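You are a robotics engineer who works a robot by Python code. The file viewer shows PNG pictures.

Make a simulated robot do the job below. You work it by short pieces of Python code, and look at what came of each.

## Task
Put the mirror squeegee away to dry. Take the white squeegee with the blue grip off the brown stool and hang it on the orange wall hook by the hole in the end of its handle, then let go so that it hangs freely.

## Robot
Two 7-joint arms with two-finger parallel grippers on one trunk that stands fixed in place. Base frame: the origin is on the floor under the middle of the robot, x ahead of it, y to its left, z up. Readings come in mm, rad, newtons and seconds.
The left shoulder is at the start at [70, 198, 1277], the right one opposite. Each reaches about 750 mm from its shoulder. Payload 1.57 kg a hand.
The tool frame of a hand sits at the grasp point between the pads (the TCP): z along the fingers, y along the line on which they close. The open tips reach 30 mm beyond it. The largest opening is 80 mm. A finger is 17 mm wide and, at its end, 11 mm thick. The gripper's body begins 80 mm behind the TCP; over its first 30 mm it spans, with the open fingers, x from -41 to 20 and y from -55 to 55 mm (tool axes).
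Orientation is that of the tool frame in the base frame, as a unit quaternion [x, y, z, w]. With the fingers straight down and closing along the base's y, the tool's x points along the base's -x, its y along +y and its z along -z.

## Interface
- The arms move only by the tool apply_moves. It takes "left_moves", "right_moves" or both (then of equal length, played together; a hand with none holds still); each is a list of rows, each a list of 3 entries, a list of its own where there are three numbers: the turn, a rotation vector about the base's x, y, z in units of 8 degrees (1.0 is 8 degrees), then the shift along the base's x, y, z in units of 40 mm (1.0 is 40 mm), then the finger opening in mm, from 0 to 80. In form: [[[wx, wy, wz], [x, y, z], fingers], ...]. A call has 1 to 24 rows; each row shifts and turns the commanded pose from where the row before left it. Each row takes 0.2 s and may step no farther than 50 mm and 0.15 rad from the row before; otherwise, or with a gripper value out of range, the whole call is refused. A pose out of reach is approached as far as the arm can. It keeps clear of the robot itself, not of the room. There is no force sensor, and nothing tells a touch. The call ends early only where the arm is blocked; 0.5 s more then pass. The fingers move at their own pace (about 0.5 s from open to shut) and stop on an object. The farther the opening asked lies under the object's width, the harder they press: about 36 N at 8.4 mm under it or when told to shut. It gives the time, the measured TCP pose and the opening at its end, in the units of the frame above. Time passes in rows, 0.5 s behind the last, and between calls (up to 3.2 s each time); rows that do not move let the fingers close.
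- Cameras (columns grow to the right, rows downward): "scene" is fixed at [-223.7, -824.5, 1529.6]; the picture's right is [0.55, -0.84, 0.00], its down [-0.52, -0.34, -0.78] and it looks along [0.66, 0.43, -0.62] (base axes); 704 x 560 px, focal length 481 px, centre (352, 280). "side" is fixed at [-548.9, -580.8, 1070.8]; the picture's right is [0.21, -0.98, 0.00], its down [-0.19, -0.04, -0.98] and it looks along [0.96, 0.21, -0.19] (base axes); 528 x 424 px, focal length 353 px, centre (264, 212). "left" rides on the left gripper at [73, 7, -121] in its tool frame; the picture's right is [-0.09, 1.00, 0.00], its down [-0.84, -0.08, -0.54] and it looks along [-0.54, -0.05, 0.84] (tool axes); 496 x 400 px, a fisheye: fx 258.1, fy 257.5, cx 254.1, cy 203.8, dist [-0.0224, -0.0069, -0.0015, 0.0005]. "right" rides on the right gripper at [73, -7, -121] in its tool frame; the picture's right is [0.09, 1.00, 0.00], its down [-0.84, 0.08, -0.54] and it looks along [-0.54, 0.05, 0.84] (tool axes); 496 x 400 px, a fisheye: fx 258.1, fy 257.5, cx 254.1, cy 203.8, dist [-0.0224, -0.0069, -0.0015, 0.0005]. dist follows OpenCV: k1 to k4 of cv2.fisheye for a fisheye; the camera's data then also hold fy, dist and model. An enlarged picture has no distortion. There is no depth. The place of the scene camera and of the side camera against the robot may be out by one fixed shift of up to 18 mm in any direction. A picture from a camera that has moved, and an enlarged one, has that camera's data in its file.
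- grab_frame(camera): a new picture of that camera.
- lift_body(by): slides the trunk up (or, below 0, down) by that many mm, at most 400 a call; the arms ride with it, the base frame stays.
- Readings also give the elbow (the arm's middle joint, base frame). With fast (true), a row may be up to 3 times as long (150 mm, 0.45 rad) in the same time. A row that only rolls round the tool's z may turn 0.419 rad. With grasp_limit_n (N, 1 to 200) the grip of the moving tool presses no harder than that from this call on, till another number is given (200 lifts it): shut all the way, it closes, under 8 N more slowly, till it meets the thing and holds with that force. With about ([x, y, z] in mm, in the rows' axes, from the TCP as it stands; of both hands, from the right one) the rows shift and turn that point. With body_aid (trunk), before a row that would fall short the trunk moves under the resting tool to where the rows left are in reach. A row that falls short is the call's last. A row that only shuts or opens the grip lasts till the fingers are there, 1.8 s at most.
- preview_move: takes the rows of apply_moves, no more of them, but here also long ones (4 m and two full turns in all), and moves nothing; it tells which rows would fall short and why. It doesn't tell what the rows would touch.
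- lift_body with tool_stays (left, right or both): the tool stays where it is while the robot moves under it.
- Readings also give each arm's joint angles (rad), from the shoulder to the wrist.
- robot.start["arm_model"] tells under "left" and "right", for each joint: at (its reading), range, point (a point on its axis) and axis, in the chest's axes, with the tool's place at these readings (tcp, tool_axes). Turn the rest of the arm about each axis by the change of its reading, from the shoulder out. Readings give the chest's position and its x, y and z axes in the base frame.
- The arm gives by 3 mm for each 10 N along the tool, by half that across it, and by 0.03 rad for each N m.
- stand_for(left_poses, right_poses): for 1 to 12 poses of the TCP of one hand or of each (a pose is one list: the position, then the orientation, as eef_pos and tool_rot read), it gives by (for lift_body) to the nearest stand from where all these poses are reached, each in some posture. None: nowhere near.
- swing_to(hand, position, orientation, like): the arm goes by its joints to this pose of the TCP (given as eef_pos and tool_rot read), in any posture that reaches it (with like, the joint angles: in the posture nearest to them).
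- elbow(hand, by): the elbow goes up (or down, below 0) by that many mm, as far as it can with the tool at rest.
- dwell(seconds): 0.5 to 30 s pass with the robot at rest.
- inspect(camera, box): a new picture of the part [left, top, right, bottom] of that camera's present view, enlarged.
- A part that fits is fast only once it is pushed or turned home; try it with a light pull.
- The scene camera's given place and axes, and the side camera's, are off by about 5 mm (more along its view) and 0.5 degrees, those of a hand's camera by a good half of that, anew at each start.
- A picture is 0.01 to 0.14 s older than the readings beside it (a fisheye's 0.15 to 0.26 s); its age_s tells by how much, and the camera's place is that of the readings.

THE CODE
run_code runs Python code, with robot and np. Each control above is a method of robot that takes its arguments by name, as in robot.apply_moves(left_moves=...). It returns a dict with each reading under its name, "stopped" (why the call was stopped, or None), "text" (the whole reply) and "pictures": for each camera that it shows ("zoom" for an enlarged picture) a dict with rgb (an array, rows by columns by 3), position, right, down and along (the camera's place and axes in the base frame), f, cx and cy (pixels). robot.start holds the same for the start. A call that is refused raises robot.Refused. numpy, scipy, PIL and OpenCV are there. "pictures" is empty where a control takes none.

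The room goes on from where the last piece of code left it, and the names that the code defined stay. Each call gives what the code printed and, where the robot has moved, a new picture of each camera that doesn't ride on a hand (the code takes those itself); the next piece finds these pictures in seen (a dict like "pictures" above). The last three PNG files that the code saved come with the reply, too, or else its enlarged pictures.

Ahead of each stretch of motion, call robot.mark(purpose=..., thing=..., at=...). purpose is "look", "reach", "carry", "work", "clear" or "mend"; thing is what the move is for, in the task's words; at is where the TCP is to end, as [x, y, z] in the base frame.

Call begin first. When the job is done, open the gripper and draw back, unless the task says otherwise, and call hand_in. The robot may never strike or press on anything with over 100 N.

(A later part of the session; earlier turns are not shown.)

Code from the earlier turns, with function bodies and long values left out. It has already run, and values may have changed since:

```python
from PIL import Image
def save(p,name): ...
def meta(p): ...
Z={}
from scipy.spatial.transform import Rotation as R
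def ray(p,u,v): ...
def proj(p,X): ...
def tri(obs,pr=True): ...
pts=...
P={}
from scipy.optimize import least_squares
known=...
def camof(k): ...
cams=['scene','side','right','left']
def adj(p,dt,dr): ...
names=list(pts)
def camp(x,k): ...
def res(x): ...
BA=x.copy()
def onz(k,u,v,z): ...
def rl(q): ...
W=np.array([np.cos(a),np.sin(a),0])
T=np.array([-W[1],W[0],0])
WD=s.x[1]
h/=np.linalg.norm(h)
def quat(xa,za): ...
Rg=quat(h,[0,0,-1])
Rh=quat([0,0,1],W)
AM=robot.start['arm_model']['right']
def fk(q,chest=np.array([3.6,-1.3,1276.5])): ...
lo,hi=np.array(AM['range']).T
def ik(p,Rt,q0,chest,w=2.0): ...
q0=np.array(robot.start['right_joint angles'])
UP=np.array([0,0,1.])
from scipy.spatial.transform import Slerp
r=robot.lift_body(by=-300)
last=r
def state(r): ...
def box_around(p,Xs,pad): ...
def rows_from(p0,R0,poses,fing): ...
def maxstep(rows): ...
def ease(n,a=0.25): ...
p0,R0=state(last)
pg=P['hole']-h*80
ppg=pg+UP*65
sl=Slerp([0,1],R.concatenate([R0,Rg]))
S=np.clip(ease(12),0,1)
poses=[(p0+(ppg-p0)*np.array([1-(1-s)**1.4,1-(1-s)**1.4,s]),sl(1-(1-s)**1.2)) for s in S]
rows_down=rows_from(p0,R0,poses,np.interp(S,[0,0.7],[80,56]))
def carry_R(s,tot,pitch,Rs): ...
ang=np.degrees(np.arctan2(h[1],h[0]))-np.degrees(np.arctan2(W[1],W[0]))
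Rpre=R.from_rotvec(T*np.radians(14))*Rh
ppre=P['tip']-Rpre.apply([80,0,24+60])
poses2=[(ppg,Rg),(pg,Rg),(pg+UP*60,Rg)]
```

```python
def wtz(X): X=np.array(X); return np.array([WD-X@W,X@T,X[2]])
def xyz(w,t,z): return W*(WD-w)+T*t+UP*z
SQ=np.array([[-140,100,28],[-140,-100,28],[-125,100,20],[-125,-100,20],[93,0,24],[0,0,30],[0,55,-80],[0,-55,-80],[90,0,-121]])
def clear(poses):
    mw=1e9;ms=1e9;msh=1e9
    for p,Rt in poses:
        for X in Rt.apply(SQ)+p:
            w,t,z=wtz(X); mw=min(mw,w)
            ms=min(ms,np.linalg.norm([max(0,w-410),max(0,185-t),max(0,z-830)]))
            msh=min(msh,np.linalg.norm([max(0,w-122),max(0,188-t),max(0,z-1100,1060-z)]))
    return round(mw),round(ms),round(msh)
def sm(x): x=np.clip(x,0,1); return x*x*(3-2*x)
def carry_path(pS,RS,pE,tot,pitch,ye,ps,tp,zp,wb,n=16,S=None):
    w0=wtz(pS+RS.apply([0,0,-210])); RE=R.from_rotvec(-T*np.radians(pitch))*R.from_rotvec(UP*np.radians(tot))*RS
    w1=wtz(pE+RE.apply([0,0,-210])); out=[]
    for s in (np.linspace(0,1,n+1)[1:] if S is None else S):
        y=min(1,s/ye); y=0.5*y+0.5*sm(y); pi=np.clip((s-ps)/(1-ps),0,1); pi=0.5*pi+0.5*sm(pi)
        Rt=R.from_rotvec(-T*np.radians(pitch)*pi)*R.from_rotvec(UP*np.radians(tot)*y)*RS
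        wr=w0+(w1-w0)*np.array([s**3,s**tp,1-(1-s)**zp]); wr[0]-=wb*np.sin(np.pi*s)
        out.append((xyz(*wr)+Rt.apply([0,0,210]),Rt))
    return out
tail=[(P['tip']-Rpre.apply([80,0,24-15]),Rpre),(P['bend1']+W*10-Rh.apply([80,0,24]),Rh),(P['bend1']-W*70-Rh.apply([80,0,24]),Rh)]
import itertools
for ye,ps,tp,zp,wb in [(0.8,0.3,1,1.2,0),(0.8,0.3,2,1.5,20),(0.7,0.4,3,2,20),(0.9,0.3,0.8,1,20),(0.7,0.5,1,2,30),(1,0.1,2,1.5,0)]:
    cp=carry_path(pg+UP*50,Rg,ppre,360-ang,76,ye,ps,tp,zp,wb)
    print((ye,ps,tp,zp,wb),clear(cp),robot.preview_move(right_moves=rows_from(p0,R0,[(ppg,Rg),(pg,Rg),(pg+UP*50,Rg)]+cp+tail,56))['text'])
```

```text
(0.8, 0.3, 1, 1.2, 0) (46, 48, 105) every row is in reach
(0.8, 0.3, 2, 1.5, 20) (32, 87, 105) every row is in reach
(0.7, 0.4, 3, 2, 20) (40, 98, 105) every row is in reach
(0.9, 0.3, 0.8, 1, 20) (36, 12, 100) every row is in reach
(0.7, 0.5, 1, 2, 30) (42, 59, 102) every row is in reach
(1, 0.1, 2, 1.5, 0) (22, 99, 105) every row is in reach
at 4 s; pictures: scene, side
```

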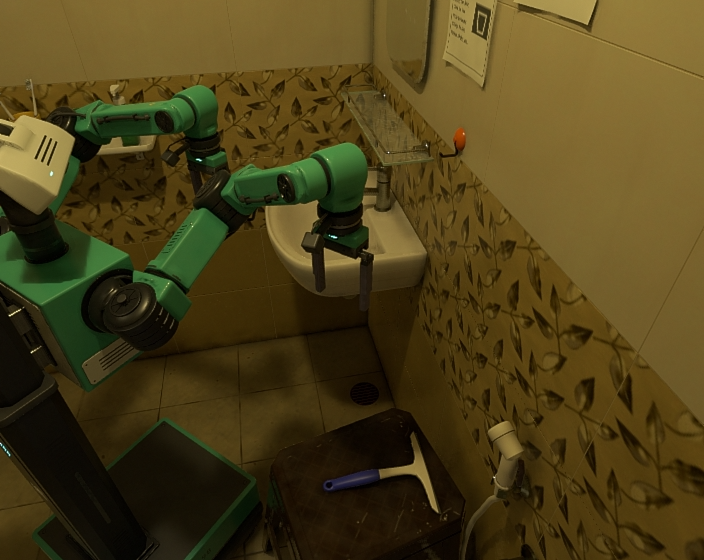

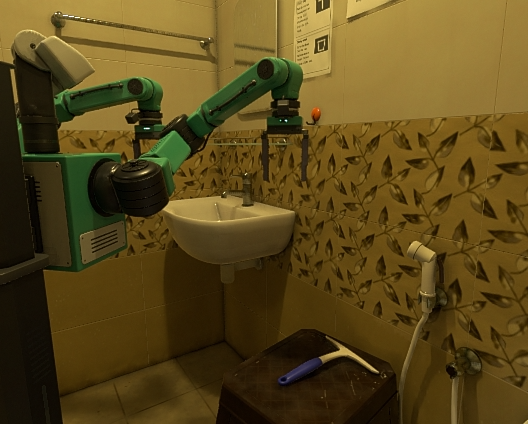

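```python
robot.mark(purpose='reach',thing='white squeegee with the blue grip',at=[float(v) for v in pg])
r=robot.apply_moves(right_moves=rows_down); print(r['text']); last=r; cmd=(ppg.copy(),Rg)
Z['right2']=robot.grab_frame(camera='right')['pictures']['right']
Image.fromarray(Z['right2']['rgb']).resize((992,800),Image.LANCZOS).save('right2.png')
Z['sq2_r']=robot.inspect(camera='right',box=box_around(Z['right2'],[P[n] for n in ['hole','gripend']],30))['pictures']['zoom']; save(Z['sq2_r'],'sq2_r.png')
Z['sq2_side']=robot.inspect(camera='side',box=[255,290,395,402])['pictures']['zoom']; save(Z['sq2_side'],'sq2_side.png')
print(meta(Z['sq2_r']))
for n in ['hole','gripend','bladeA','bladeB','stoolmark']: print(n,proj(camp(BA,'sq2_r'),P[n]),2*proj(camp(BA,'right2'),P[n]))
```

```text
clock: 7.7
left_eef_pos: [387.3, -50.7, 994.3]
left_tool_rot: [-0.002, 1.0, 0.0, 0.0]
left_finger_gap: 80.0
left_joint angles: [2.236, 0.168, -1.504, 1.503, 2.224, -1.766, 1.428]
left_elbow: [265.1, 214.0, 1131.5]
right_eef_pos: [255.9, -522.2, 599.5]
right_tool_rot: [0.402, 0.916, -0.001, -0.001]
right_finger_gap: 55.8
right_joint angles: [1.393, 0.108, 2.044, 1.873, 1.897, 1.201, 1.883]
right_elbow: [312.0, -252.2, 923.3]
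right joints allow a turn about the tool's z of: [1.047, -5.411]
trunk travel left (down, up): [-550.0, 390.0]
chest position: [2.1, -1.8, 977.4]
chest axes: [[1.0, 0.0, -0.0023], [0.0, 1.0, 0.0014], [0.0023, -0.0014, 1.0]]
{'position': [201.0, -473.7, 720.3], 'right': [0.6694, 0.7429, -0.0024], 'down': [0.6253, -0.5616, 0.5419], 'along': [0.4012, -0.3642, -0.8405], 'f': 539.6, 'cx': 242.7, 'cy': 474.2, 'age_s': 0.175}
hole [266.88 116.87] [528.45 109.1 ]
gripend [234.17 442.32] [500.05 377.21]
bladeA [399.1  613.61] [650.45 534.11]
bladeB [ 31.16 586.09] [318.51 507.7 ]
stoolmark [ 32.   251.61] [326.08 215.65]
at 8 s; pictures: scene, side, right2.png, sq2_r.png, sq2_side.png
```

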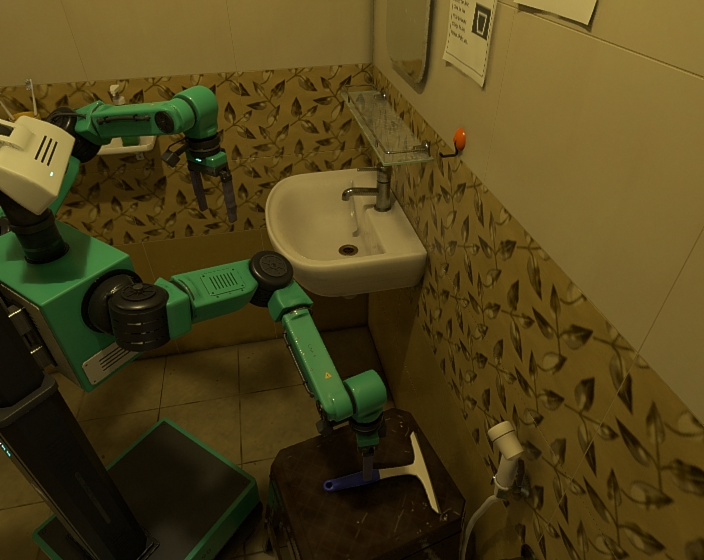

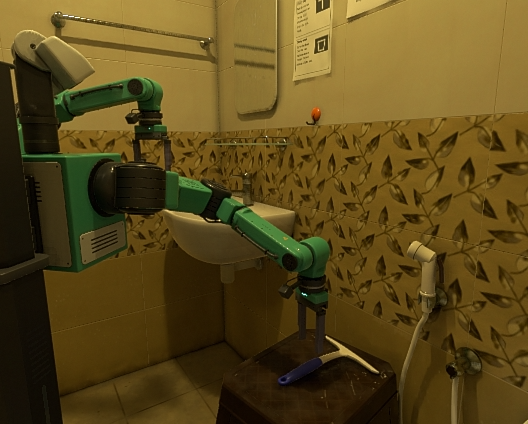

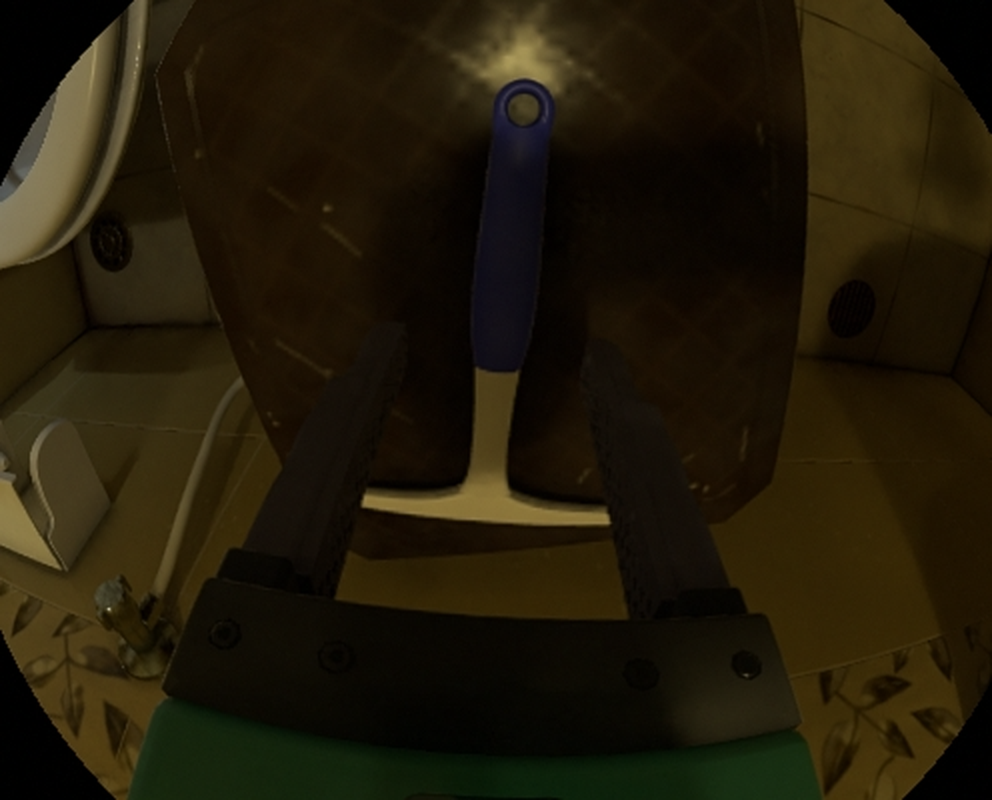

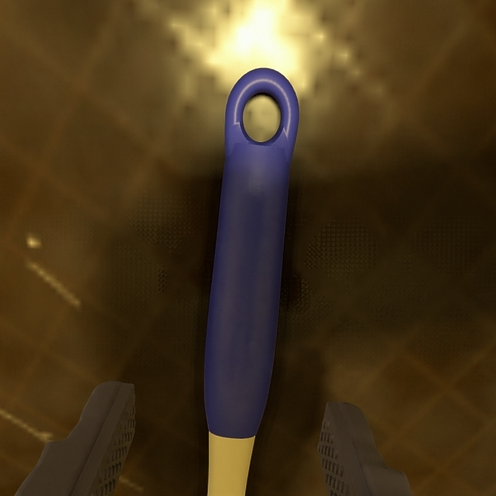

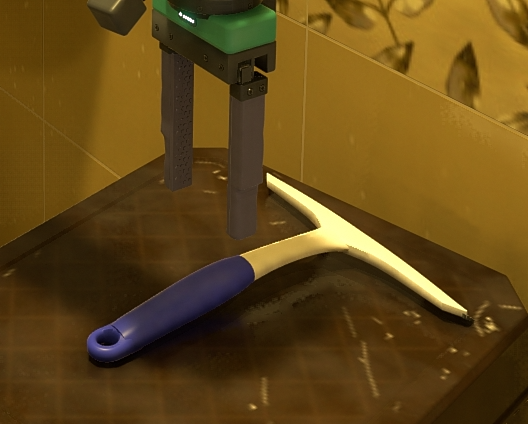

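```python
pts['hole']=[('end_scene',113,305),('end_side',102,302),('sq_r',380,155),('sq_l',346,201),('sq1_r',442,138),('sq2_r',262,118)]
pts['gripend']=[('end_scene',621,190),('end_side',430,127),('sq_r',263,262),('sq_l',297,295),('sq1_r',314,255),('sq2_r',232,436)]
pts['stoolmark']=[('sq_scene',235,483),('sq_side',231,355),('sq_r',256,93),('sq1_r',304,69),('sq2_r',33,241)]
pts['scratch']=[('sq_scene',274,443),('sq_side',244,323),('sq_r',247,137),('sq1_r',295,119),('sq2_r',79,303)]
pts['bladeA'].append(('sq1_r',304,449)); pts['bladeB'].append(('sq1_r',109,229))
p2,R2=state(last)
known['fL2']=(p2+R2.apply([0,28+5.5,30]),[('sq2_side',178,187)])
known['fR2']=(p2+R2.apply([0,-28-5.5,30]),[('sq2_side',243,235)])
def posekey(k): return tuple(np.round(Z[k]['position'],1))
def adjc(p,dt,dr,dt2=np.zeros(3),dr2=np.zeros(3)):
    B=np.c_[p['right'],p['down'],p['along']]
    return adj(p,B@dt+dt2,B@dr+dr2)
def solveBA(pr=True):
    global BA,camp,names,PK
    names=list(pts)
    PK=sorted({posekey(k) for n in pts for k,_,_ in pts[n] if camof(k) in('right','left')})
    o0=27+6*len(PK)
    def camp(x,k):
        c=camof(k);i=cams.index(c)
        if i<2: return adjc(Z[k],x[3+6*i:6+6*i],x[6+6*i:9+6*i]/1000,x[:3])
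        if posekey(k) in PK:
            j=27+6*PK.index(posekey(k)); return adjc(Z[k],x[3+6*i:6+6*i],x[6+6*i:9+6*i]/1000,x[j:j+3],x[j+3:j+6]/1000)
        return adjc(Z[k],x[3+6*i:6+6*i],x[6+6*i:9+6*i]/1000)
    def res(x):
        r=list(x[:3]/10); cache={}
        for i in range(4):
            r+=list(x[3+6*i:6+6*i]/(np.array([3,3,6]) if i<2 else np.array([1.7,1.7,3]))); r+=list(x[6+6*i:9+6*i]/(5.5 if i<2 else 3.5))
        for j in range(len(PK)):
            r+=list(x[27+6*j:30+6*j]/0.8); r+=list(x[30+6*j:33+6*j]/2)
        def add(X,obs,s):
            for k,u,v in obs:
                if k not in cache: cache[k]=camp(x,k)
                o,d=ray(cache[k],u,v); w=X-o; e=w-d*(d@w); r.extend(e/(s*(0.3+np.linalg.norm(w)/1200)))
        for j,n in enumerate(names): add(x[o0+3*j:o0+3+3*j],pts[n],2.0 if n in('gripend','drain','lever') else 1.0)
        for n,(X,obs) in known.items(): add(np.array(X),obs,1.5)
        return np.array(r)
    sol=least_squares(res,np.concatenate([np.zeros(o0)]+[tri(pts[n])[0] for n in names])); x=sol.x; BA=x.copy()
    C=np.linalg.inv(sol.jac.T@sol.jac)
    print('cost',round(sol.cost,1),'shift',x[:3])
    for i,c in enumerate(cams): print(c,x[3+6*i:9+6*i])
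    for j,n in enumerate(names):
        P[n]=x[o0+3*j:o0+3+3*j]; errs=[]
        for k,u,v in pts[n]:
            o,d=ray(camp(x,k),u,v); w=P[n]-o; errs.append(round(float(np.linalg.norm(w-d*(d@w))),1))
        if pr: print(n,P[n],errs,np.sqrt(np.diag(C)[o0+3*j:o0+3+3*j]))
solveBA()
# widths along the handle, and the finger middle as the hand camera sees it
zt=P['stoolmark'][2]
for (u1,v1,u2,v2,z) in [(242,117,282,119,zt+7),(225,115,299,119,zt+7),(220,200,289,204,zt+10),(211,280,283,285,zt+13),(205,350,274,355,zt+16),(209,432,255,437,zt+20)]:
    a=R2.inv().apply(onz('sq2_r',u1,v1,z)-p2);b=R2.inv().apply(onz('sq2_r',u2,v2,z)-p2); print((a+b)/2,np.linalg.norm(a-b))
for X in [[8.5,-28,30],[8.5,28,30],[-8.5,-28,30],[-8.5,28,30]]: print(X,proj(camp(BA,'sq2_r'),p2+R2.apply(X)),proj(Z['sq2_r'],p2+R2.apply(X)))
```

```text
cost 17.0 shift [ -3.86   7.26 -10.01]
scene [-2.08  0.89  4.32  0.15 -2.71  6.06]
side [ 1.33 -0.51  0.72  3.56  5.09  3.43]
right [ 1.66 -2.08  1.46  0.81  2.74 -3.48]
left [ 0.9   0.73 -1.88  1.29  0.4   0.89]
hole [ 203.29 -465.02  504.41] [0.3, 0.6, 0.3, 0.8, 0.5, 0.3] [1.47 1.   1.95]
gripend [ 279.62 -547.72  518.32] [0.6, 1.7, 0.7, 1.3, 0.4, 0.1] [1.77 1.28 2.54]
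bladeA [ 423.4  -557.67  504.  ] [0.6, 0.7, 0.2, 1.7, 1.4] [1.83 1.17 2.17]
bladeB [ 278.48 -692.73  502.69] [0.2, 0.5, 0.6, 1.0, 0.1] [1.71 1.24 2.05]
tip [ 600.24 -472.45 1131.02] [0.5, 0.5, 0.6, 0.4] [1.74 1.18 1.16]
bend1 [ 605.14 -476.79 1124.23] [0.2, 0.3, 0.1, 0.0] [1.76 1.18 1.17]
bend2 [ 625.86 -495.95 1125.01] [0.5, 0.8, 0.3] [2.38 1.24 1.38]
knob [ 618.55 -491.   1154.98] [0.3, 0.2, 0.1] [1.86 1.32 1.19]
shelfW [ 705.54 -417.   1066.5 ] [0.8, 1.5, 0.4] [2.87 1.47 1.69]
shelfF [ 617.94 -338.75 1069.73] [0.3, 0.1] [3.97 1.95 3.05]
drain [ 767.41 -142.79  681.53] [2.0, 0.9] [4.45 2.44 5.48]
lever [ 795.22 -162.73  940.82] [2.0, 2.4, 0.8, 1.6] [3.51 1.98 2.68]
speck [ 692.44 -391.23  817.44] [0.2, 0.1] [3.77 1.73 3.91]
stoolmark [ 174.48 -557.8   491.2 ] [0.3, 0.3, 0.3, 0.4, 0.1] [1.48 1.09 1.86]
scratch [ 201.76 -563.58  491.2 ] [0.2, 0.5, 0.5, 0.4, 0.3] [1.5  1.09 1.9 ]
[ 77.4    0.4  101.38] 13.621899738566169
[ 77.68   0.38 101.38] 25.184775830661877
[51.98  0.6  98.35] 24.937083236161882
[24.46  0.71 95.32] 27.682155725355372
[-2.48  0.41 92.3 ] 28.064347271052174
[-38.23   0.55  88.26] 20.14108396637016
[8.5, -28, 30] [146.38 382.16] [154.97 374.99]
[8.5, 28, 30] [333.65 399.19] [340.8  391.26]
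[-8.5, -28, 30] [146.27 432.77] [154.67 425.59]
[-8.5, 28, 30] [323.52 447.99] [330.59 440.16]
at 8 s; pictures: none, as the robot has not moved
```

```python
Z['tips2_r']=robot.inspect(camera='right',box=[175,130,325,230])['pictures']['zoom']
im=Z['tips2_r']['rgb'].astype(float); im=(255*(im/255)**0.7).astype(np.uint8)
Image.fromarray(im).resize((992,992),Image.LANCZOS).save('tips2.png'); print(meta(Z['tips2_r']))
for X in [[8.5,-27.9,30],[8.5,27.9,30],[-8.5,-27.9,30],[-8.5,27.9,30],[8.5,-38.9,30],[8.5,38.9,30]]: print(X,2*proj(camp(BA,'tips2_r'),p2+R2.apply(X)),2*proj(Z['tips2_r'],p2+R2.apply(X)))
```

```text
{'position': [201.0, -473.7, 720.3], 'right': [0.6694, 0.7429, -0.0024], 'down': [0.6253, -0.5616, 0.5419], 'along': [0.4012, -0.3642, -0.8405], 'f': 801.4, 'cx': 262.2, 'cy': 328.1, 'age_s': 0.175}
[8.5, -27.9, 30] [239.31 382.91] [264.83 361.59]
[8.5, 27.9, 30] [793.57 433.3 ] [814.82 409.77]
[-8.5, -27.9, 30] [238.94 533.21] [263.86 511.89]
[-8.5, 27.9, 30] [763.54 578.27] [784.55 555.02]
[8.5, -38.9, 30] [127.56 372.75] [154.1  351.89]
[8.5, 38.9, 30] [900.41 443.01] [920.99 419.07]
at 8 s; pictures: tips2.png
```

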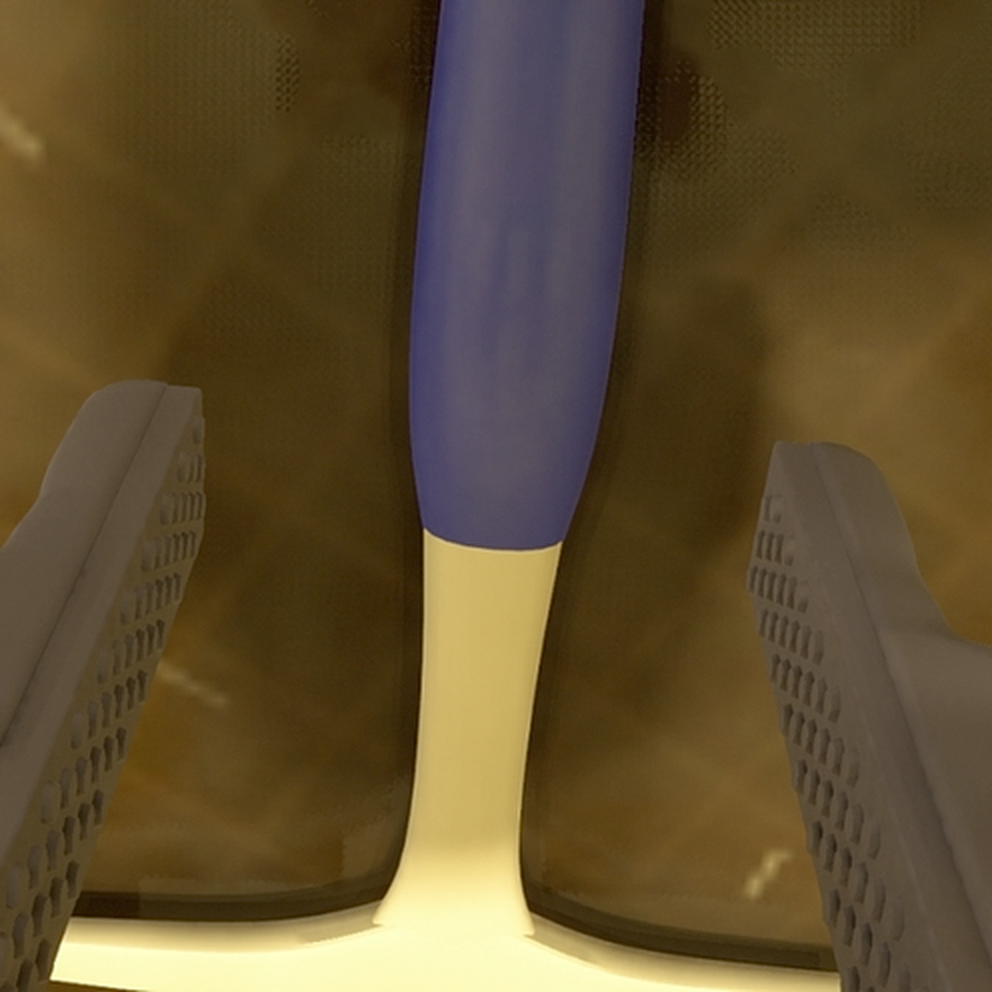

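```python
toolpts=[('tips2_r',p2,R2,[7.3,-29,30],100,194),('tips2_r',p2,R2,[7.3,29,30],388,221.5),('tips2_r',p2,R2,[-7.3,-29,30],102,256),('tips2_r',p2,R2,[-7.3,29,30],374,285)]
def solveBA(pr=True):
    global BA,camp,names,PK
    names=list(pts)
    PK=sorted({posekey(k) for n in pts for k,_,_ in pts[n] if camof(k) in('right','left')})
    o0=27+6*len(PK)
    def camp(x,k,nopose=False):
        c=camof(k);i=cams.index(c)
        if i<2: return adjc(Z[k],x[3+6*i:6+6*i],x[6+6*i:9+6*i]/1000,x[:3])
        if posekey(k) in PK and not nopose:
            j=27+6*PK.index(posekey(k)); return adjc(Z[k],x[3+6*i:6+6*i],x[6+6*i:9+6*i]/1000,x[j:j+3],x[j+3:j+6]/1000)
        return adjc(Z[k],x[3+6*i:6+6*i],x[6+6*i:9+6*i]/1000)
    def res(x):
        r=list(x[:3]/10); cache={}
        for i in range(4):
            r+=list(x[3+6*i:6+6*i]/(np.array([3,3,6]) if i<2 else np.array([2.2,2.2,3.5]))); r+=list(x[6+6*i:9+6*i]/(5.5 if i<2 else 4))
        for j in range(len(PK)):
            r+=list(x[27+6*j:30+6*j]/0.9); r+=list(x[30+6*j:33+6*j]/2)
        def add(X,obs,s):
            for k,u,v in obs:
                if k not in cache: cache[k]=camp(x,k)
                o,d=ray(cache[k],u,v); w=X-o; e=w-d*(d@w); r.extend(e/(s*(0.3+np.linalg.norm(w)/1200)))
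        for j,n in enumerate(names): add(x[o0+3*j:o0+3+3*j],pts[n],2.0 if n in('gripend','drain','lever') else 1.0)
        for n,(X,obs) in known.items(): add(np.array(X),obs,1.5)
        for k,pp,RR,X,u,v in toolpts:
            o,d=ray(camp(x,k,True),u,v); w=pp+RR.apply(X)-o; r.extend((w-d*(d@w))/0.7)
        return np.array(r)
    sol=least_squares(res,np.concatenate([np.zeros(o0)]+[tri(pts[n])[0] for n in names])); x=sol.x; BA=x.copy()
    C=np.linalg.inv(sol.jac.T@sol.jac)
    print('cost',round(sol.cost,1),'shift',x[:3])
    for i,c in enumerate(cams): print(c,x[3+6*i:9+6*i])
    for j,n in enumerate(names):
        P[n]=x[o0+3*j:o0+3+3*j]; errs=[]
        for k,u,v in pts[n]:
            o,d=ray(camp(x,k),u,v); w=P[n]-o; errs.append(round(float(np.linalg.norm(w-d*(d@w))),1))
        if pr: print(n,P[n],errs,np.sqrt(np.diag(C)[o0+3*j:o0+3+3*j]))
solveBA()
def onz(k,u,v,z,nopose=False):
    o,d=ray(camp(BA,k,nopose),u,v); return o+d*(z-o[2])/d[2]
zt=P['stoolmark'][2]
for (u1,v1,u2,v2,z) in [(242,117,282,119,zt+7),(225,115,299,119,zt+7),(220,200,289,204,zt+10),(211,280,283,285,zt+13),(205,350,274,355,zt+16),(209,432,255,437,zt+20)]:
    a=R2.inv().apply(onz('sq2_r',u1,v1,z,True)-p2);b=R2.inv().apply(onz('sq2_r',u2,v2,z,True)-p2); print((a+b)/2,np.linalg.norm(a-b))
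print(BA[27:27+6*len(PK)].reshape(-1,6),PK)
```

```text
cost 19.2 shift [ -3.21   6.46 -10.08]
scene [-2.37  1.    5.28  1.01 -3.86  4.99]
side [ 1.73 -0.74  0.69  3.3   2.75  3.74]
right [ 4.64 -2.31  1.71 -1.31  1.88 -4.8 ]
left [ 1.93  1.31 -1.37  1.08  1.32  0.48]
hole [ 205.03 -463.67  503.28] [0.4, 0.4, 0.2, 1.0, 0.4, 0.2] [1.11 0.86 1.88]
gripend [ 281.58 -546.49  517.35] [0.6, 1.8, 0.7, 1.4, 0.5, 0.2] [1.46 1.17 2.5 ]
bladeA [ 425.51 -556.4   502.94] [0.7, 0.7, 0.5, 1.6, 1.2] [1.5  1.08 2.13]
bladeB [ 280.43 -691.78  501.64] [0.1, 0.4, 0.5, 0.8, 0.2] [1.38 1.14 2.  ]
tip [ 601.71 -470.75 1130.78] [0.6, 0.3, 0.5, 0.3] [1.68 1.09 1.14]
bend1 [ 606.63 -475.11 1123.98] [0.4, 0.1, 0.1, 0.2] [1.69 1.09 1.15]
bend2 [ 627.56 -494.28 1124.69] [0.5, 0.6, 0.3] [2.28 1.15 1.36]
knob [ 620.12 -489.48 1154.73] [0.3, 0.3, 0.2] [1.82 1.27 1.17]
shelfW [ 707.41 -415.12 1066.22] [0.8, 1.6, 0.5] [2.82 1.41 1.68]
shelfF [ 619.83 -336.58 1069.03] [0.2, 0.1] [3.92 1.87 3.04]
drain [ 768.81 -140.77  681.38] [1.9, 0.9] [4.39 2.44 5.48]
lever [ 796.58 -160.75  940.79] [2.2, 2.8, 0.7, 1.6] [3.47 1.99 2.69]
speck [ 694.14 -389.59  817.21] [0.0, 0.0] [3.72 1.71 3.9 ]
stoolmark [ 176.2  -556.74  490.08] [0.4, 0.2, 0.2, 0.5, 0.1] [1.14 0.97 1.78]
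scratch [ 203.56 -562.52  490.09] [0.2, 0.5, 0.5, 0.3, 0.2] [1.15 0.97 1.82]
[ 76.87   2.81 102.49] 13.662533640848478
[ 77.15   2.79 102.49] 25.25982929709164
[51.37  3.03 99.46] 25.02023656447737
[23.74  3.16 96.43] 27.78507824932798
[-3.32  2.87 93.41] 28.179661830148106
[-39.27   3.04  89.37] 20.233843459330206
[[-0.3   0.18  0.01  0.15  0.29  0.19]
 [ 0.38 -0.31  0.38 -1.13 -1.4   0.94]
 [-0.21 -0.36 -0.81  0.01  0.68 -0.72]
 [ 0.16  0.31  0.2   0.36  0.24  0.08]] [(np.float64(201.0), np.float64(-473.7), np.float64(720.3)), (np.float64(219.1), np.float64(-456.0), np.float64(1123.5)), (np.float64(220.2), np.float64(-455.5), np.float64(1424.2)), (np.float64(313.6), np.float64(-45.6), np.float64(1415.0))]
at 8 s; pictures: none, as the robot has not moved
```

```python
robot.mark(purpose='reach',thing='white squeegee with the blue grip',at=[259,-522,525])
d=R2.apply([-2,2.9,0]); d[2]=525-p2[2]
S=[0.22,0.55,0.82,0.96,1.0]
poses=[(p2+d*np.array([min(1,s*1.3),min(1,s*1.3),s]),R2) for s in S]
rows=rows_from(p2,R2,poses,[54,50,47,44,44])
rows.append([[0,0,0],[0,0,0],0])
r=robot.apply_moves(right_moves=rows); print(r['text']); last=r
p3,R3=state(r)
Z['right3']=robot.grab_frame(camera='right')['pictures']['right']
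Image.fromarray(Z['right3']['rgb']).resize((992,800),Image.LANCZOS).save('right3.png')
Z['sq3_side']=robot.inspect(camera='side',box=[265,315,385,405])['pictures']['zoom']; save(Z['sq3_side'],'sq3_side.png')
Z['sq3_r']=robot.inspect(camera='right',box=[215,5,315,105])['pictures']['zoom']; save(Z['sq3_r'],'sq3_r.png')
```

```text
clock: 9.7
left_eef_pos: [387.4, -50.8, 994.2]
left_tool_rot: [-0.002, 1.0, 0.0, 0.0]
left_finger_gap: 80.0
left_joint angles: [2.236, 0.168, -1.504, 1.503, 2.224, -1.766, 1.428]
left_elbow: [268.9, 215.4, 1133.8]
right_eef_pos: [256.4, -523.5, 524.4]
right_tool_rot: [0.401, 0.916, -0.001, -0.002]
right_finger_gap: 26.1
right_joint angles: [1.237, 0.185, 2.199, 1.635, 1.984, 1.063, 1.932]
right_elbow: [293.6, -266.3, 882.5]
right joints allow a turn about the tool's z of: [1.222, -5.411]
trunk travel left (down, up): [-550.0, 390.0]
chest position: [2.1, -1.9, 977.4]
chest axes: [[1.0, 0.0, -0.0024], [0.0, 1.0, 0.0015], [0.0024, -0.0015, 1.0]]
at 10 s; pictures: scene, side, right3.png, sq3_side.png, sq3_r.png
```

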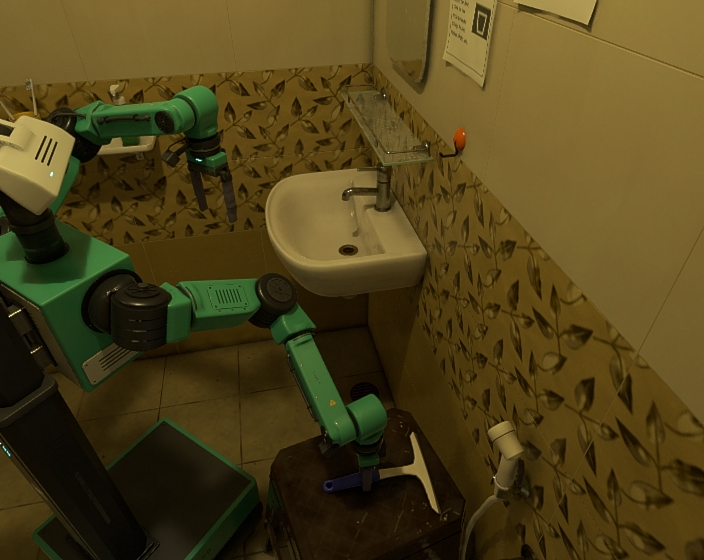

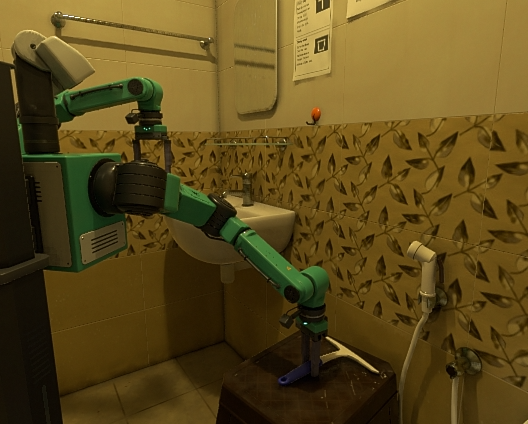

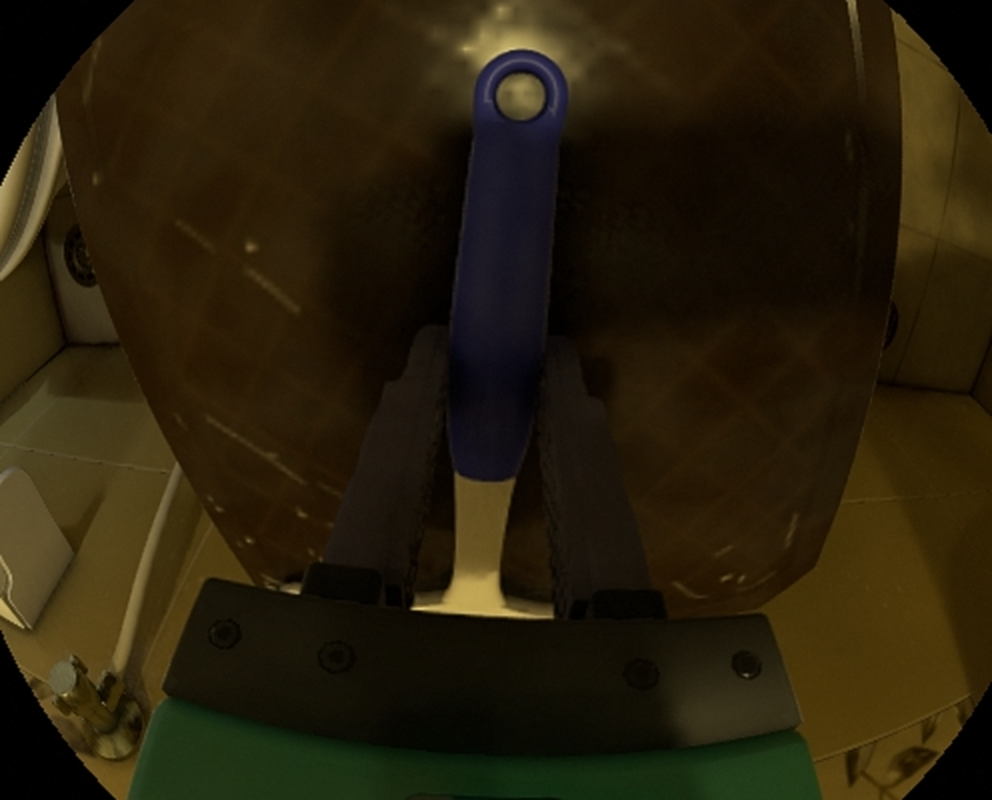

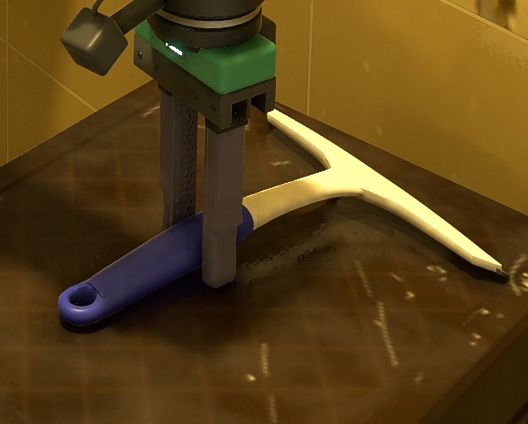

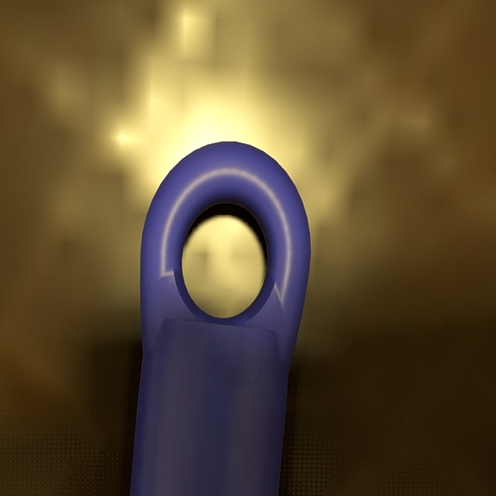

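```python
def toolray(k,u,v,pp,RR):
    o,d=ray(camp(BA,k,True),u,v); return RR.inv().apply(o-pp),RR.inv().apply(d)
def ontz(k,u,v,pp,RR,z):
    o,d=toolray(k,u,v,pp,RR); return o+d*(z-o[2])/d[2]
zr=p3[2]-(zt+7); print('ring z tool',zr)
for nm,uv in dict(L=(181,262),Rr=(268,262),Tp=(226,203),B=(223,318),oL=(141,250),oR=(311,250),oT=(229,141)).items(): print(nm,ontz('sq3_r',*uv,p3,R3,zr))
for n in ['hole','gripend','bladeA','bladeB']: print(n,R3.inv().apply(P[n]-p3))
for uv in [(249,246),(299,311)]: print(onz('right3',uv[0]/2,uv[1]/2,zt), P['stoolmark'],P['scratch'])
HT=np.array([78,0,27.])
SQ=np.array([[-140,100,33],[-140,-100,33],[-125,100,20],[-125,-100,20],[91,0,27],[0,0,30],[0,55,-80],[0,-55,-80],[90,0,-121]])
tilt=14
Rpre=R.from_rotvec(T*np.radians(tilt))*Rh; ppre=P['tip']-Rpre.apply(HT+[0,0,55])
print(Rpre.as_matrix(),wtz(ppre))
hx=R3.apply([1,0,0]); ang=np.degrees(np.arctan2(hx[1],hx[0]))-np.degrees(np.arctan2(W[1],W[0]))
tail=[(P['tip']-Rpre.apply(HT-[0,0,15]),Rpre),(P['bend1']+W*10-Rh.apply(HT),Rh),(P['bend1']-W*90-Rh.apply(HT),Rh)]
for ye,ps,tp,zp,wb in [(0.8,0.3,2,1.5,0),(0.8,0.35,2,1.5,-15),(0.75,0.4,2,1.5,-25),(0.85,0.35,2.5,1.3,-30),(0.8,0.4,1.7,1.6,-40),(0.9,0.3,2,1.3,-40)]:
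    cp=carry_path(p3+UP*40,R3,ppre,360-ang,90-tilt,ye,ps,tp,zp,wb,n=20)
    print((ye,ps,tp,zp,wb),clear(cp),robot.preview_move(right_moves=rows_from(p3,R3,[(p3+UP*40,R3)]+cp+tail,0))['text'])
```

```text
ring z tool 27.316728633330683
L [79.96 -2.44 27.32]
Rr [81.22 10.52 27.32]
Tp [87.57  3.47 27.32]
B [73.51  4.6  27.32]
oL [80.84 -8.48 27.32]
oR [83.28 16.67 27.32]
oT [94.47  3.11 27.32]
hole [78.74  2.92 21.33]
gripend [-33.99   2.92   6.95]
bladeA [-138.95  102.01   20.71]
bladeB [-140.    -96.42   22.69]
[ 176.05 -554.55  490.08] [ 176.2  -556.74  490.08] [ 203.56 -562.52  490.09]
[ 204.2  -559.75  490.08] [ 176.2  -556.74  490.08] [ 203.56 -562.52  490.09]
[[ 0.17 -0.7   0.69]
 [-0.17 -0.71 -0.68]
 [ 0.97 -0.   -0.24]] [ 135.5    87.45 1074.93]
(0.8, 0.3, 2, 1.5, 0) (43, 82, 100) every row is in reach
(0.8, 0.35, 2, 1.5, -15) (55, 81, 100) every row is in reach
(0.75, 0.4, 2, 1.5, -25) (63, 79, 100) every row is in reach
(0.85, 0.35, 2.5, 1.3, -30) (64, 84, 100) every row is in reach
(0.8, 0.4, 1.7, 1.6, -40) (70, 75, 100) every row is in reach
(0.9, 0.3, 2, 1.3, -40) (69, 73, 100) every row is in reach
at 10 s; pictures: scene, side
```

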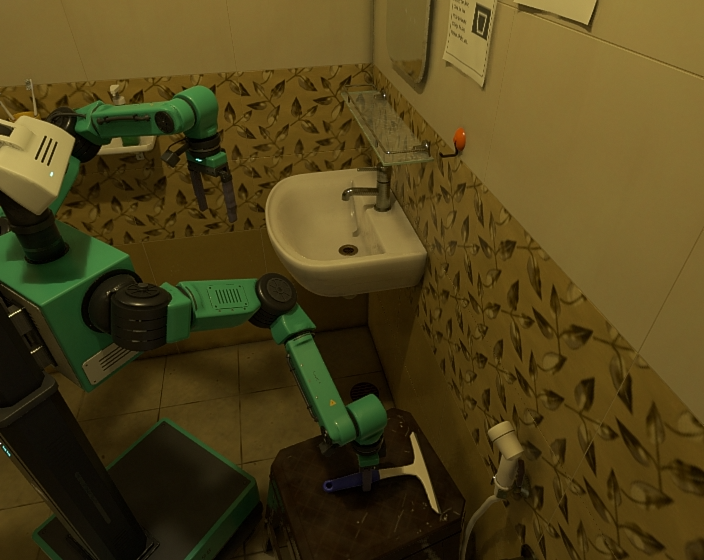

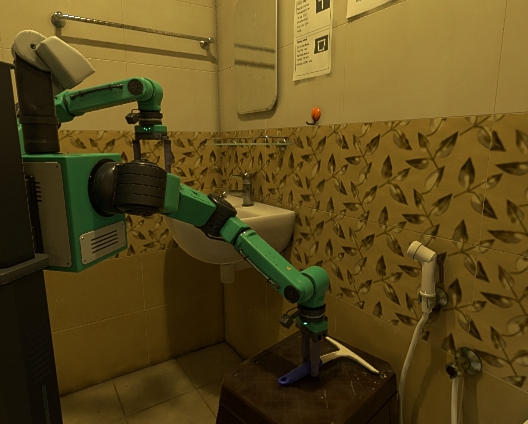

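```python
HT=np.array([80.5,4,27.])
print('gripend tool',ontz('right3',242,239.5,p3,R3,7))
ppre=P['tip']-Rpre.apply(HT+[0,0,40])
Sd=np.linspace(0,1,401)[1:]
cp=carry_path(p3+UP*25,R3,ppre,360-ang,90-tilt,0.85,0.35,2.0,1.4,-35,S=Sd)
dense=[(p3+UP*z,R3) for z in np.linspace(0,25,20)]+cp
# blend the corner at lift-off
pp=np.array([d[0] for d in dense]); 
def arclen(dense,dl=46,da=0.146):
    return np.r_[0,np.cumsum([max(np.linalg.norm(b[0]-a[0])/dl,(b[1]*a[1].inv()).magnitude()/da) for a,b in zip(dense[:-1],dense[1:])])]
L=arclen(dense); print('rows needed',L[-1])
def sample(dense,L,ls):
    pp=np.array([d[0] for d in dense]); sl=Slerp(L,R.concatenate([d[1] for d in dense]))
    return [(np.array([np.interp(l,L,pp[:,i]) for i in range(3)]),sl(min(l,L[-1]))) for l in ls]
v=np.array([0.35,0.7]+[1]*20+[0.8,0.45]); l1=np.cumsum(v)
posesA=sample(dense,L,l1); rowsA=rows_from(p3,R3,posesA,0); print(maxstep(rowsA),clear(posesA))
for p_,R_ in posesA[::2]+[posesA[-1]]: print(wtz(p_),R_.apply([0,0,1]),clear([(p_,R_)]),min((R_.apply(SQ)+p_)[:,2]).round())
pa,Ra=posesA[-1]; print('hook in tool',Ra.inv().apply(P['tip']-pa))
print(robot.preview_move(right_moves=rowsA)['text'])
print(robot.preview_move(right_moves=rows_from(p3,R3,posesA[1::2]+sample(dense,L,np.linspace(l1[-1],L[-1],5)[1:])+tail,0))['text'])
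```

```text
gripend tool [-32.95   3.87   7.  ]
rows needed 26.847915043514273
(np.float64(28.24067386348314), np.float64(0.14600000000000024)) (66, 85, 192)
[ 245.85 -192.61  540.5 ] [-0. -0. -1.] (101, 284, 560) 507.0
[ 255.55 -190.42  594.11] [-0. -0. -1.] (100, 253, 524) 560.0
[ 264.38 -183.94  635.43] [-0. -0. -1.] (94, 217, 501) 602.0
[ 271.21 -175.1   668.92] [-0. -0. -1.] (101, 191, 477) 635.0
[ 276.85 -164.33  698.33] [-0. -0. -1.] (120, 178, 465) 665.0
[ 274.3  -151.85  725.05] [ 0.02 -0.03 -1.  ] (143, 178, 426) 689.0
[ 259.41 -137.94  750.82] [ 0.09 -0.09 -0.99] (162, 179, 376) 704.0
[ 239.94 -122.38  777.82] [ 0.17 -0.17 -0.97] (180, 143, 335) 713.0
[ 217.43 -104.92  807.6 ] [ 0.26 -0.25 -0.93] (162, 118, 306) 719.0
[193.31 -85.09 841.51] [ 0.35 -0.34 -0.87] (122, 102, 278) 729.0
[169.06 -62.06 880.82] [ 0.44 -0.44 -0.78] (90, 92, 238) 749.0
[148.54 -37.27 921.96] [ 0.53 -0.52 -0.68] (70, 87, 202) 780.0
[143.79 -30.21 933.27] [ 0.55 -0.53 -0.65] (66, 85, 192) 790.0
hook in tool [ 186.54 -165.38  -45.78]
every row is in reach
every row is in reach
at 10 s; pictures: scene, side
```

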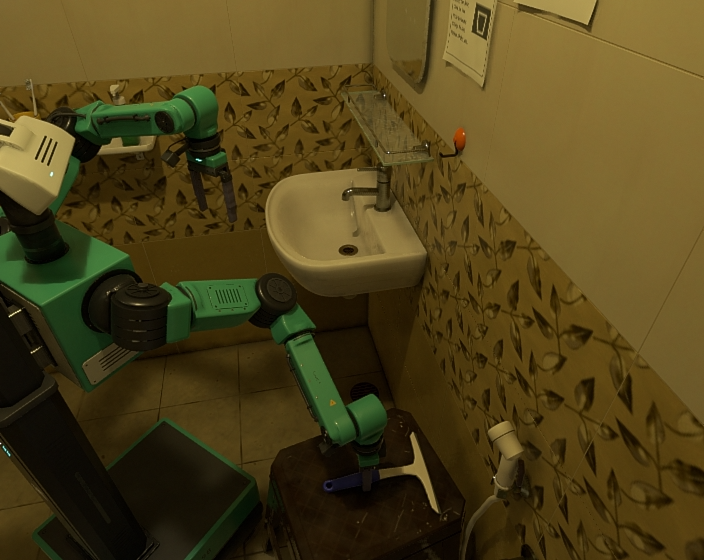

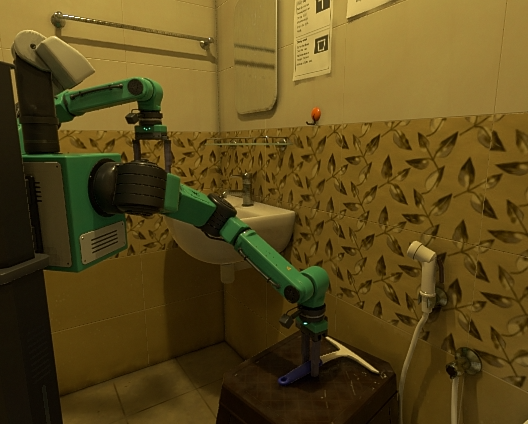

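```python
for k,pp_,RR in [('right2',p2,R2),('right3',p3,R3)]:
    print(RR.inv().apply(np.array(Z[k]['position'])-pp_),np.round(RR.inv().apply(Z[k]['along']),4).tolist(),np.round(RR.inv().apply(Z[k]['right']),4).tolist())
robot.mark(purpose='carry',thing='white squeegee to the orange wall hook',at=[float(v) for v in ppre])
r=robot.apply_moves(right_moves=rowsA); print(r['text'],r['stopped']); last=r
p4,R4=state(r); print(p4-posesA[-1][0],np.degrees((R4*posesA[-1][1].inv()).as_rotvec()))
Z['right4']=robot.grab_frame(camera='right')['pictures']['right']
Image.fromarray(Z['right4']['rgb']).resize((992,800),Image.LANCZOS).save('right4.png')
Z['sq4_r']=robot.inspect(camera='right',box=[215,5,315,105])['pictures']['zoom']; save(Z['sq4_r'],'sq4_r.png')
k='right4';print(R4.inv().apply(np.array(Z[k]['position'])-p4))
```

```text
[  72.99   -7.89 -120.7 ] [-0.5405, 0.0509, 0.8398] [0.0936, 0.9956, -0.0001]
[  73.33   -3.26 -120.38] [-0.5384, 0.0495, 0.8413] [0.0915, 0.9958, -0.0002]
clock: 15.5
left_eef_pos: [387.4, -50.6, 994.2]
left_tool_rot: [-0.002, 1.0, 0.0, 0.0]
left_finger_gap: 80.0
left_joint angles: [2.234, 0.164, -1.499, 1.496, 2.222, -1.773, 1.428]
left_elbow: [266.8, 212.7, 1131.0]
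right_eef_pos: [444.9, -477.3, 930.6]
right_tool_rot: [0.796, -0.439, 0.401, 0.111]
right_finger_gap: 26.1
right_joint angles: [1.049, -0.272, 0.923, 2.236, 2.403, 1.641, -0.466]
right_elbow: [292.0, -151.2, 869.4]
right joints allow a turn about the tool's z of: [0.873, -2.967]
trunk travel left (down, up): [-550.0, 390.0]
chest position: [2.9, -1.5, 975.2]
chest axes: [[1.0, 0.0, -0.0026], [0.0, 1.0, 0.0009], [0.0026, -0.0009, 1.0]] None
[ 1.8   2.26 -2.67] [0.35 0.46 0.12]
[  73.05   -8.04 -121.04]
at 16 s; pictures: scene, side, right4.png, sq4_r.png
```

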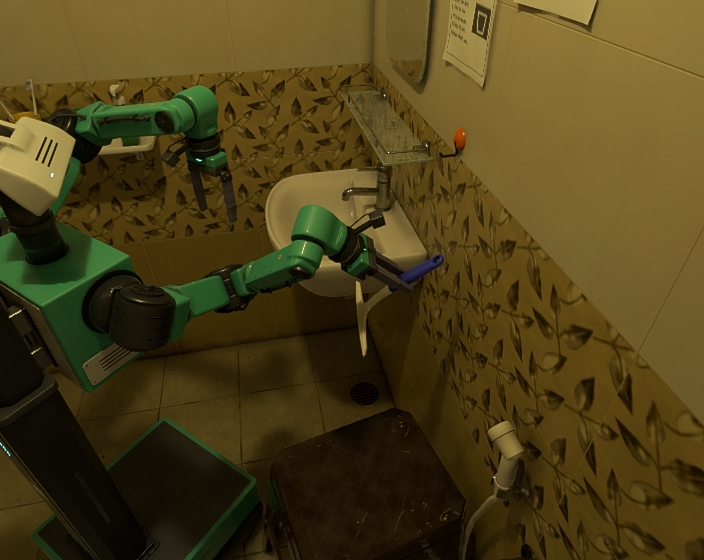

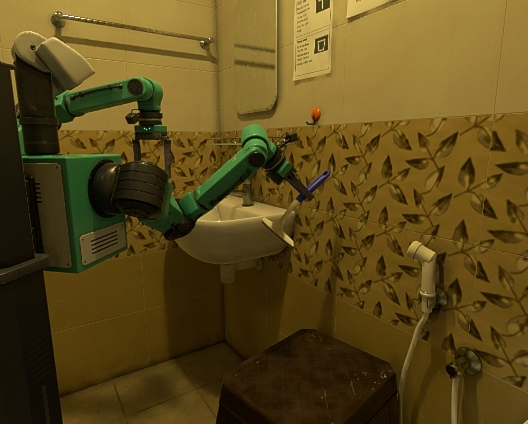

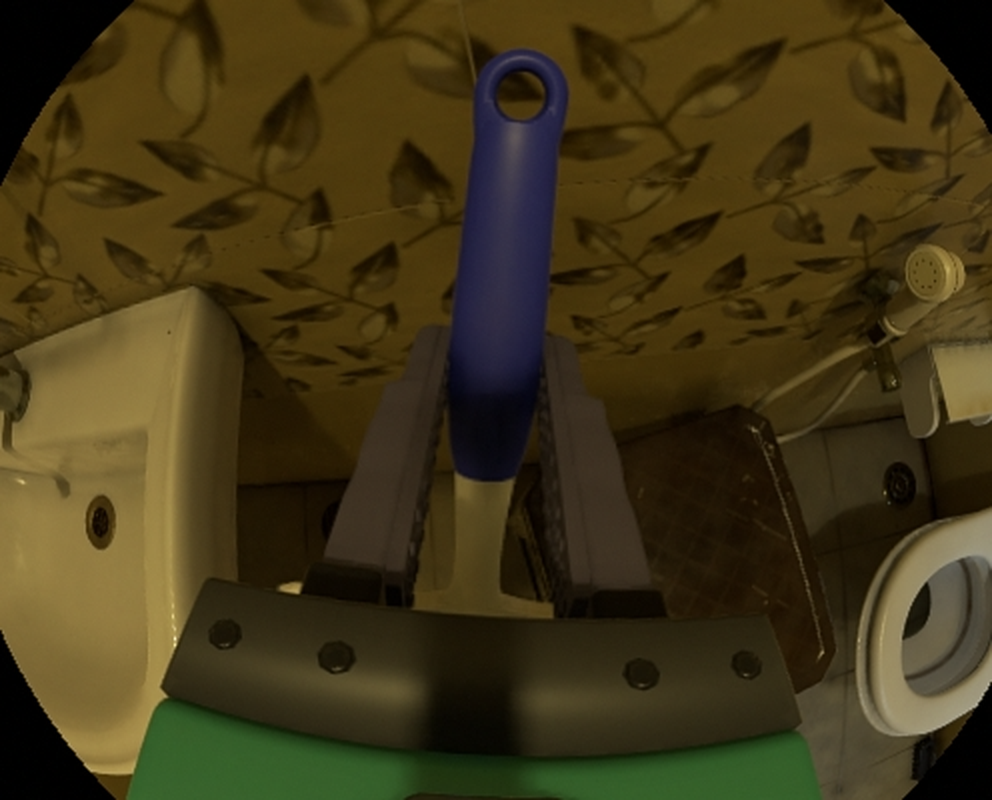

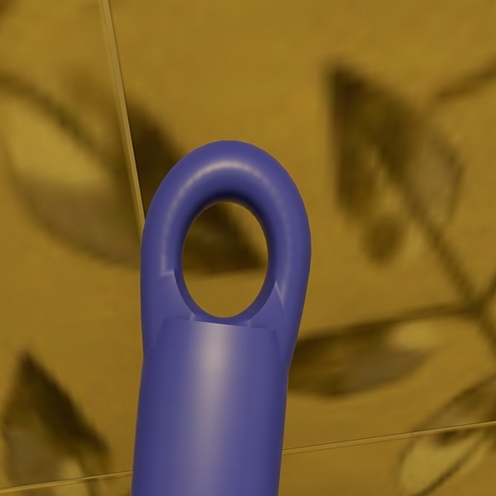

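```python
HT=np.array([80.3,0.3,27.])
pA,RA=posesA[-1]
ppre2=P['tip']-Rpre.apply(HT+[0,0,40])-np.array([2,1.3,-1.5])
rest=sample(dense,L,l1[-1]+(L[-1]-l1[-1])*np.clip(ease(8,0.35),0,1))
E=np.clip(ease(8,0.35),0,1)
corr=(Rpre*rest[-1][1].inv()).as_rotvec()-np.radians([0.2,0.25,0.05])
posesB=[(p_+(ppre2-rest[-1][0])*e,R.from_rotvec(corr*e)*R_) for (p_,R_),e in zip(rest,E)]
rowsB=rows_from(pA,RA,posesB,0); print(maxstep(rowsB),clear(posesB),np.degrees(corr))
print([wtz(p_+R_.apply(HT)).round().tolist() for p_,R_ in posesB])
pv=robot.preview_move(right_moves=rowsB)['text']; print(pv)
if 'every row' in pv:
    r=robot.apply_moves(right_moves=rowsB); print(r['text'],r['stopped']); last=r
    p5,R5=state(r); print(p5-posesB[-1][0],np.degrees((R5*Rpre.inv()).as_rotvec()))
    Z['right5']=robot.grab_frame(camera='right')['pictures']['right']
    Z['h5_r']=robot.inspect(camera='right',box=[215,0,315,100])['pictures']['zoom']; save(Z['h5_r'],'h5_r.png')
    Z['h5_scene']=robot.inspect(camera='scene',box=[390,110,490,190])['pictures']['zoom']; save(Z['h5_scene'],'h5_scene.png')
    Z['h5_side']=robot.inspect(camera='side',box=[268,90,338,146])['pictures']['zoom']; save(Z['h5_side'],'h5_side.png')
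```

```text
(np.float64(34.32973483902229), np.float64(0.10882105053943869)) (59, 75, 91) [-0.12 -0.1  -0.24]
[[71.0, -44.0, 983.0], [68.0, -30.0, 1002.0], [65.0, -10.0, 1030.0], [64.0, 12.0, 1059.0], [65.0, 33.0, 1091.0], [69.0, 57.0, 1119.0], [75.0, 77.0, 1137.0], [77.0, 85.0, 1142.0]]
every row is in reach
clock: 17.6
left_eef_pos: [387.4, -50.5, 994.2]
left_tool_rot: [-0.002, 1.0, 0.0, 0.0]
left_finger_gap: 80.0
left_joint angles: [2.232, 0.166, -1.501, 1.503, 2.22, -1.77, 1.431]
left_elbow: [268.6, 209.4, 1134.4]
right_eef_pos: [539.7, -411.9, 1070.1]
right_tool_rot: [0.729, -0.299, 0.57, 0.235]
right_finger_gap: 26.1
right_joint angles: [0.997, -0.188, 0.478, 2.051, 2.438, 1.365, -0.278]
right_elbow: [290.2, -163.0, 863.7]
right joints allow a turn about the tool's z of: [0.698, -3.142]
trunk travel left (down, up): [-550.0, 390.0]
chest position: [3.4, -1.0, 977.2]
chest axes: [[1.0, 0.0, -0.0028], [0.0, 1.0, 0.0009], [0.0028, -0.0009, 1.0]] None
[-0.11  0.64 -0.47] [-0.13  0.01 -0.07]
at 18 s; pictures: scene, side, h5_r.png, h5_scene.png, h5_side.png
```

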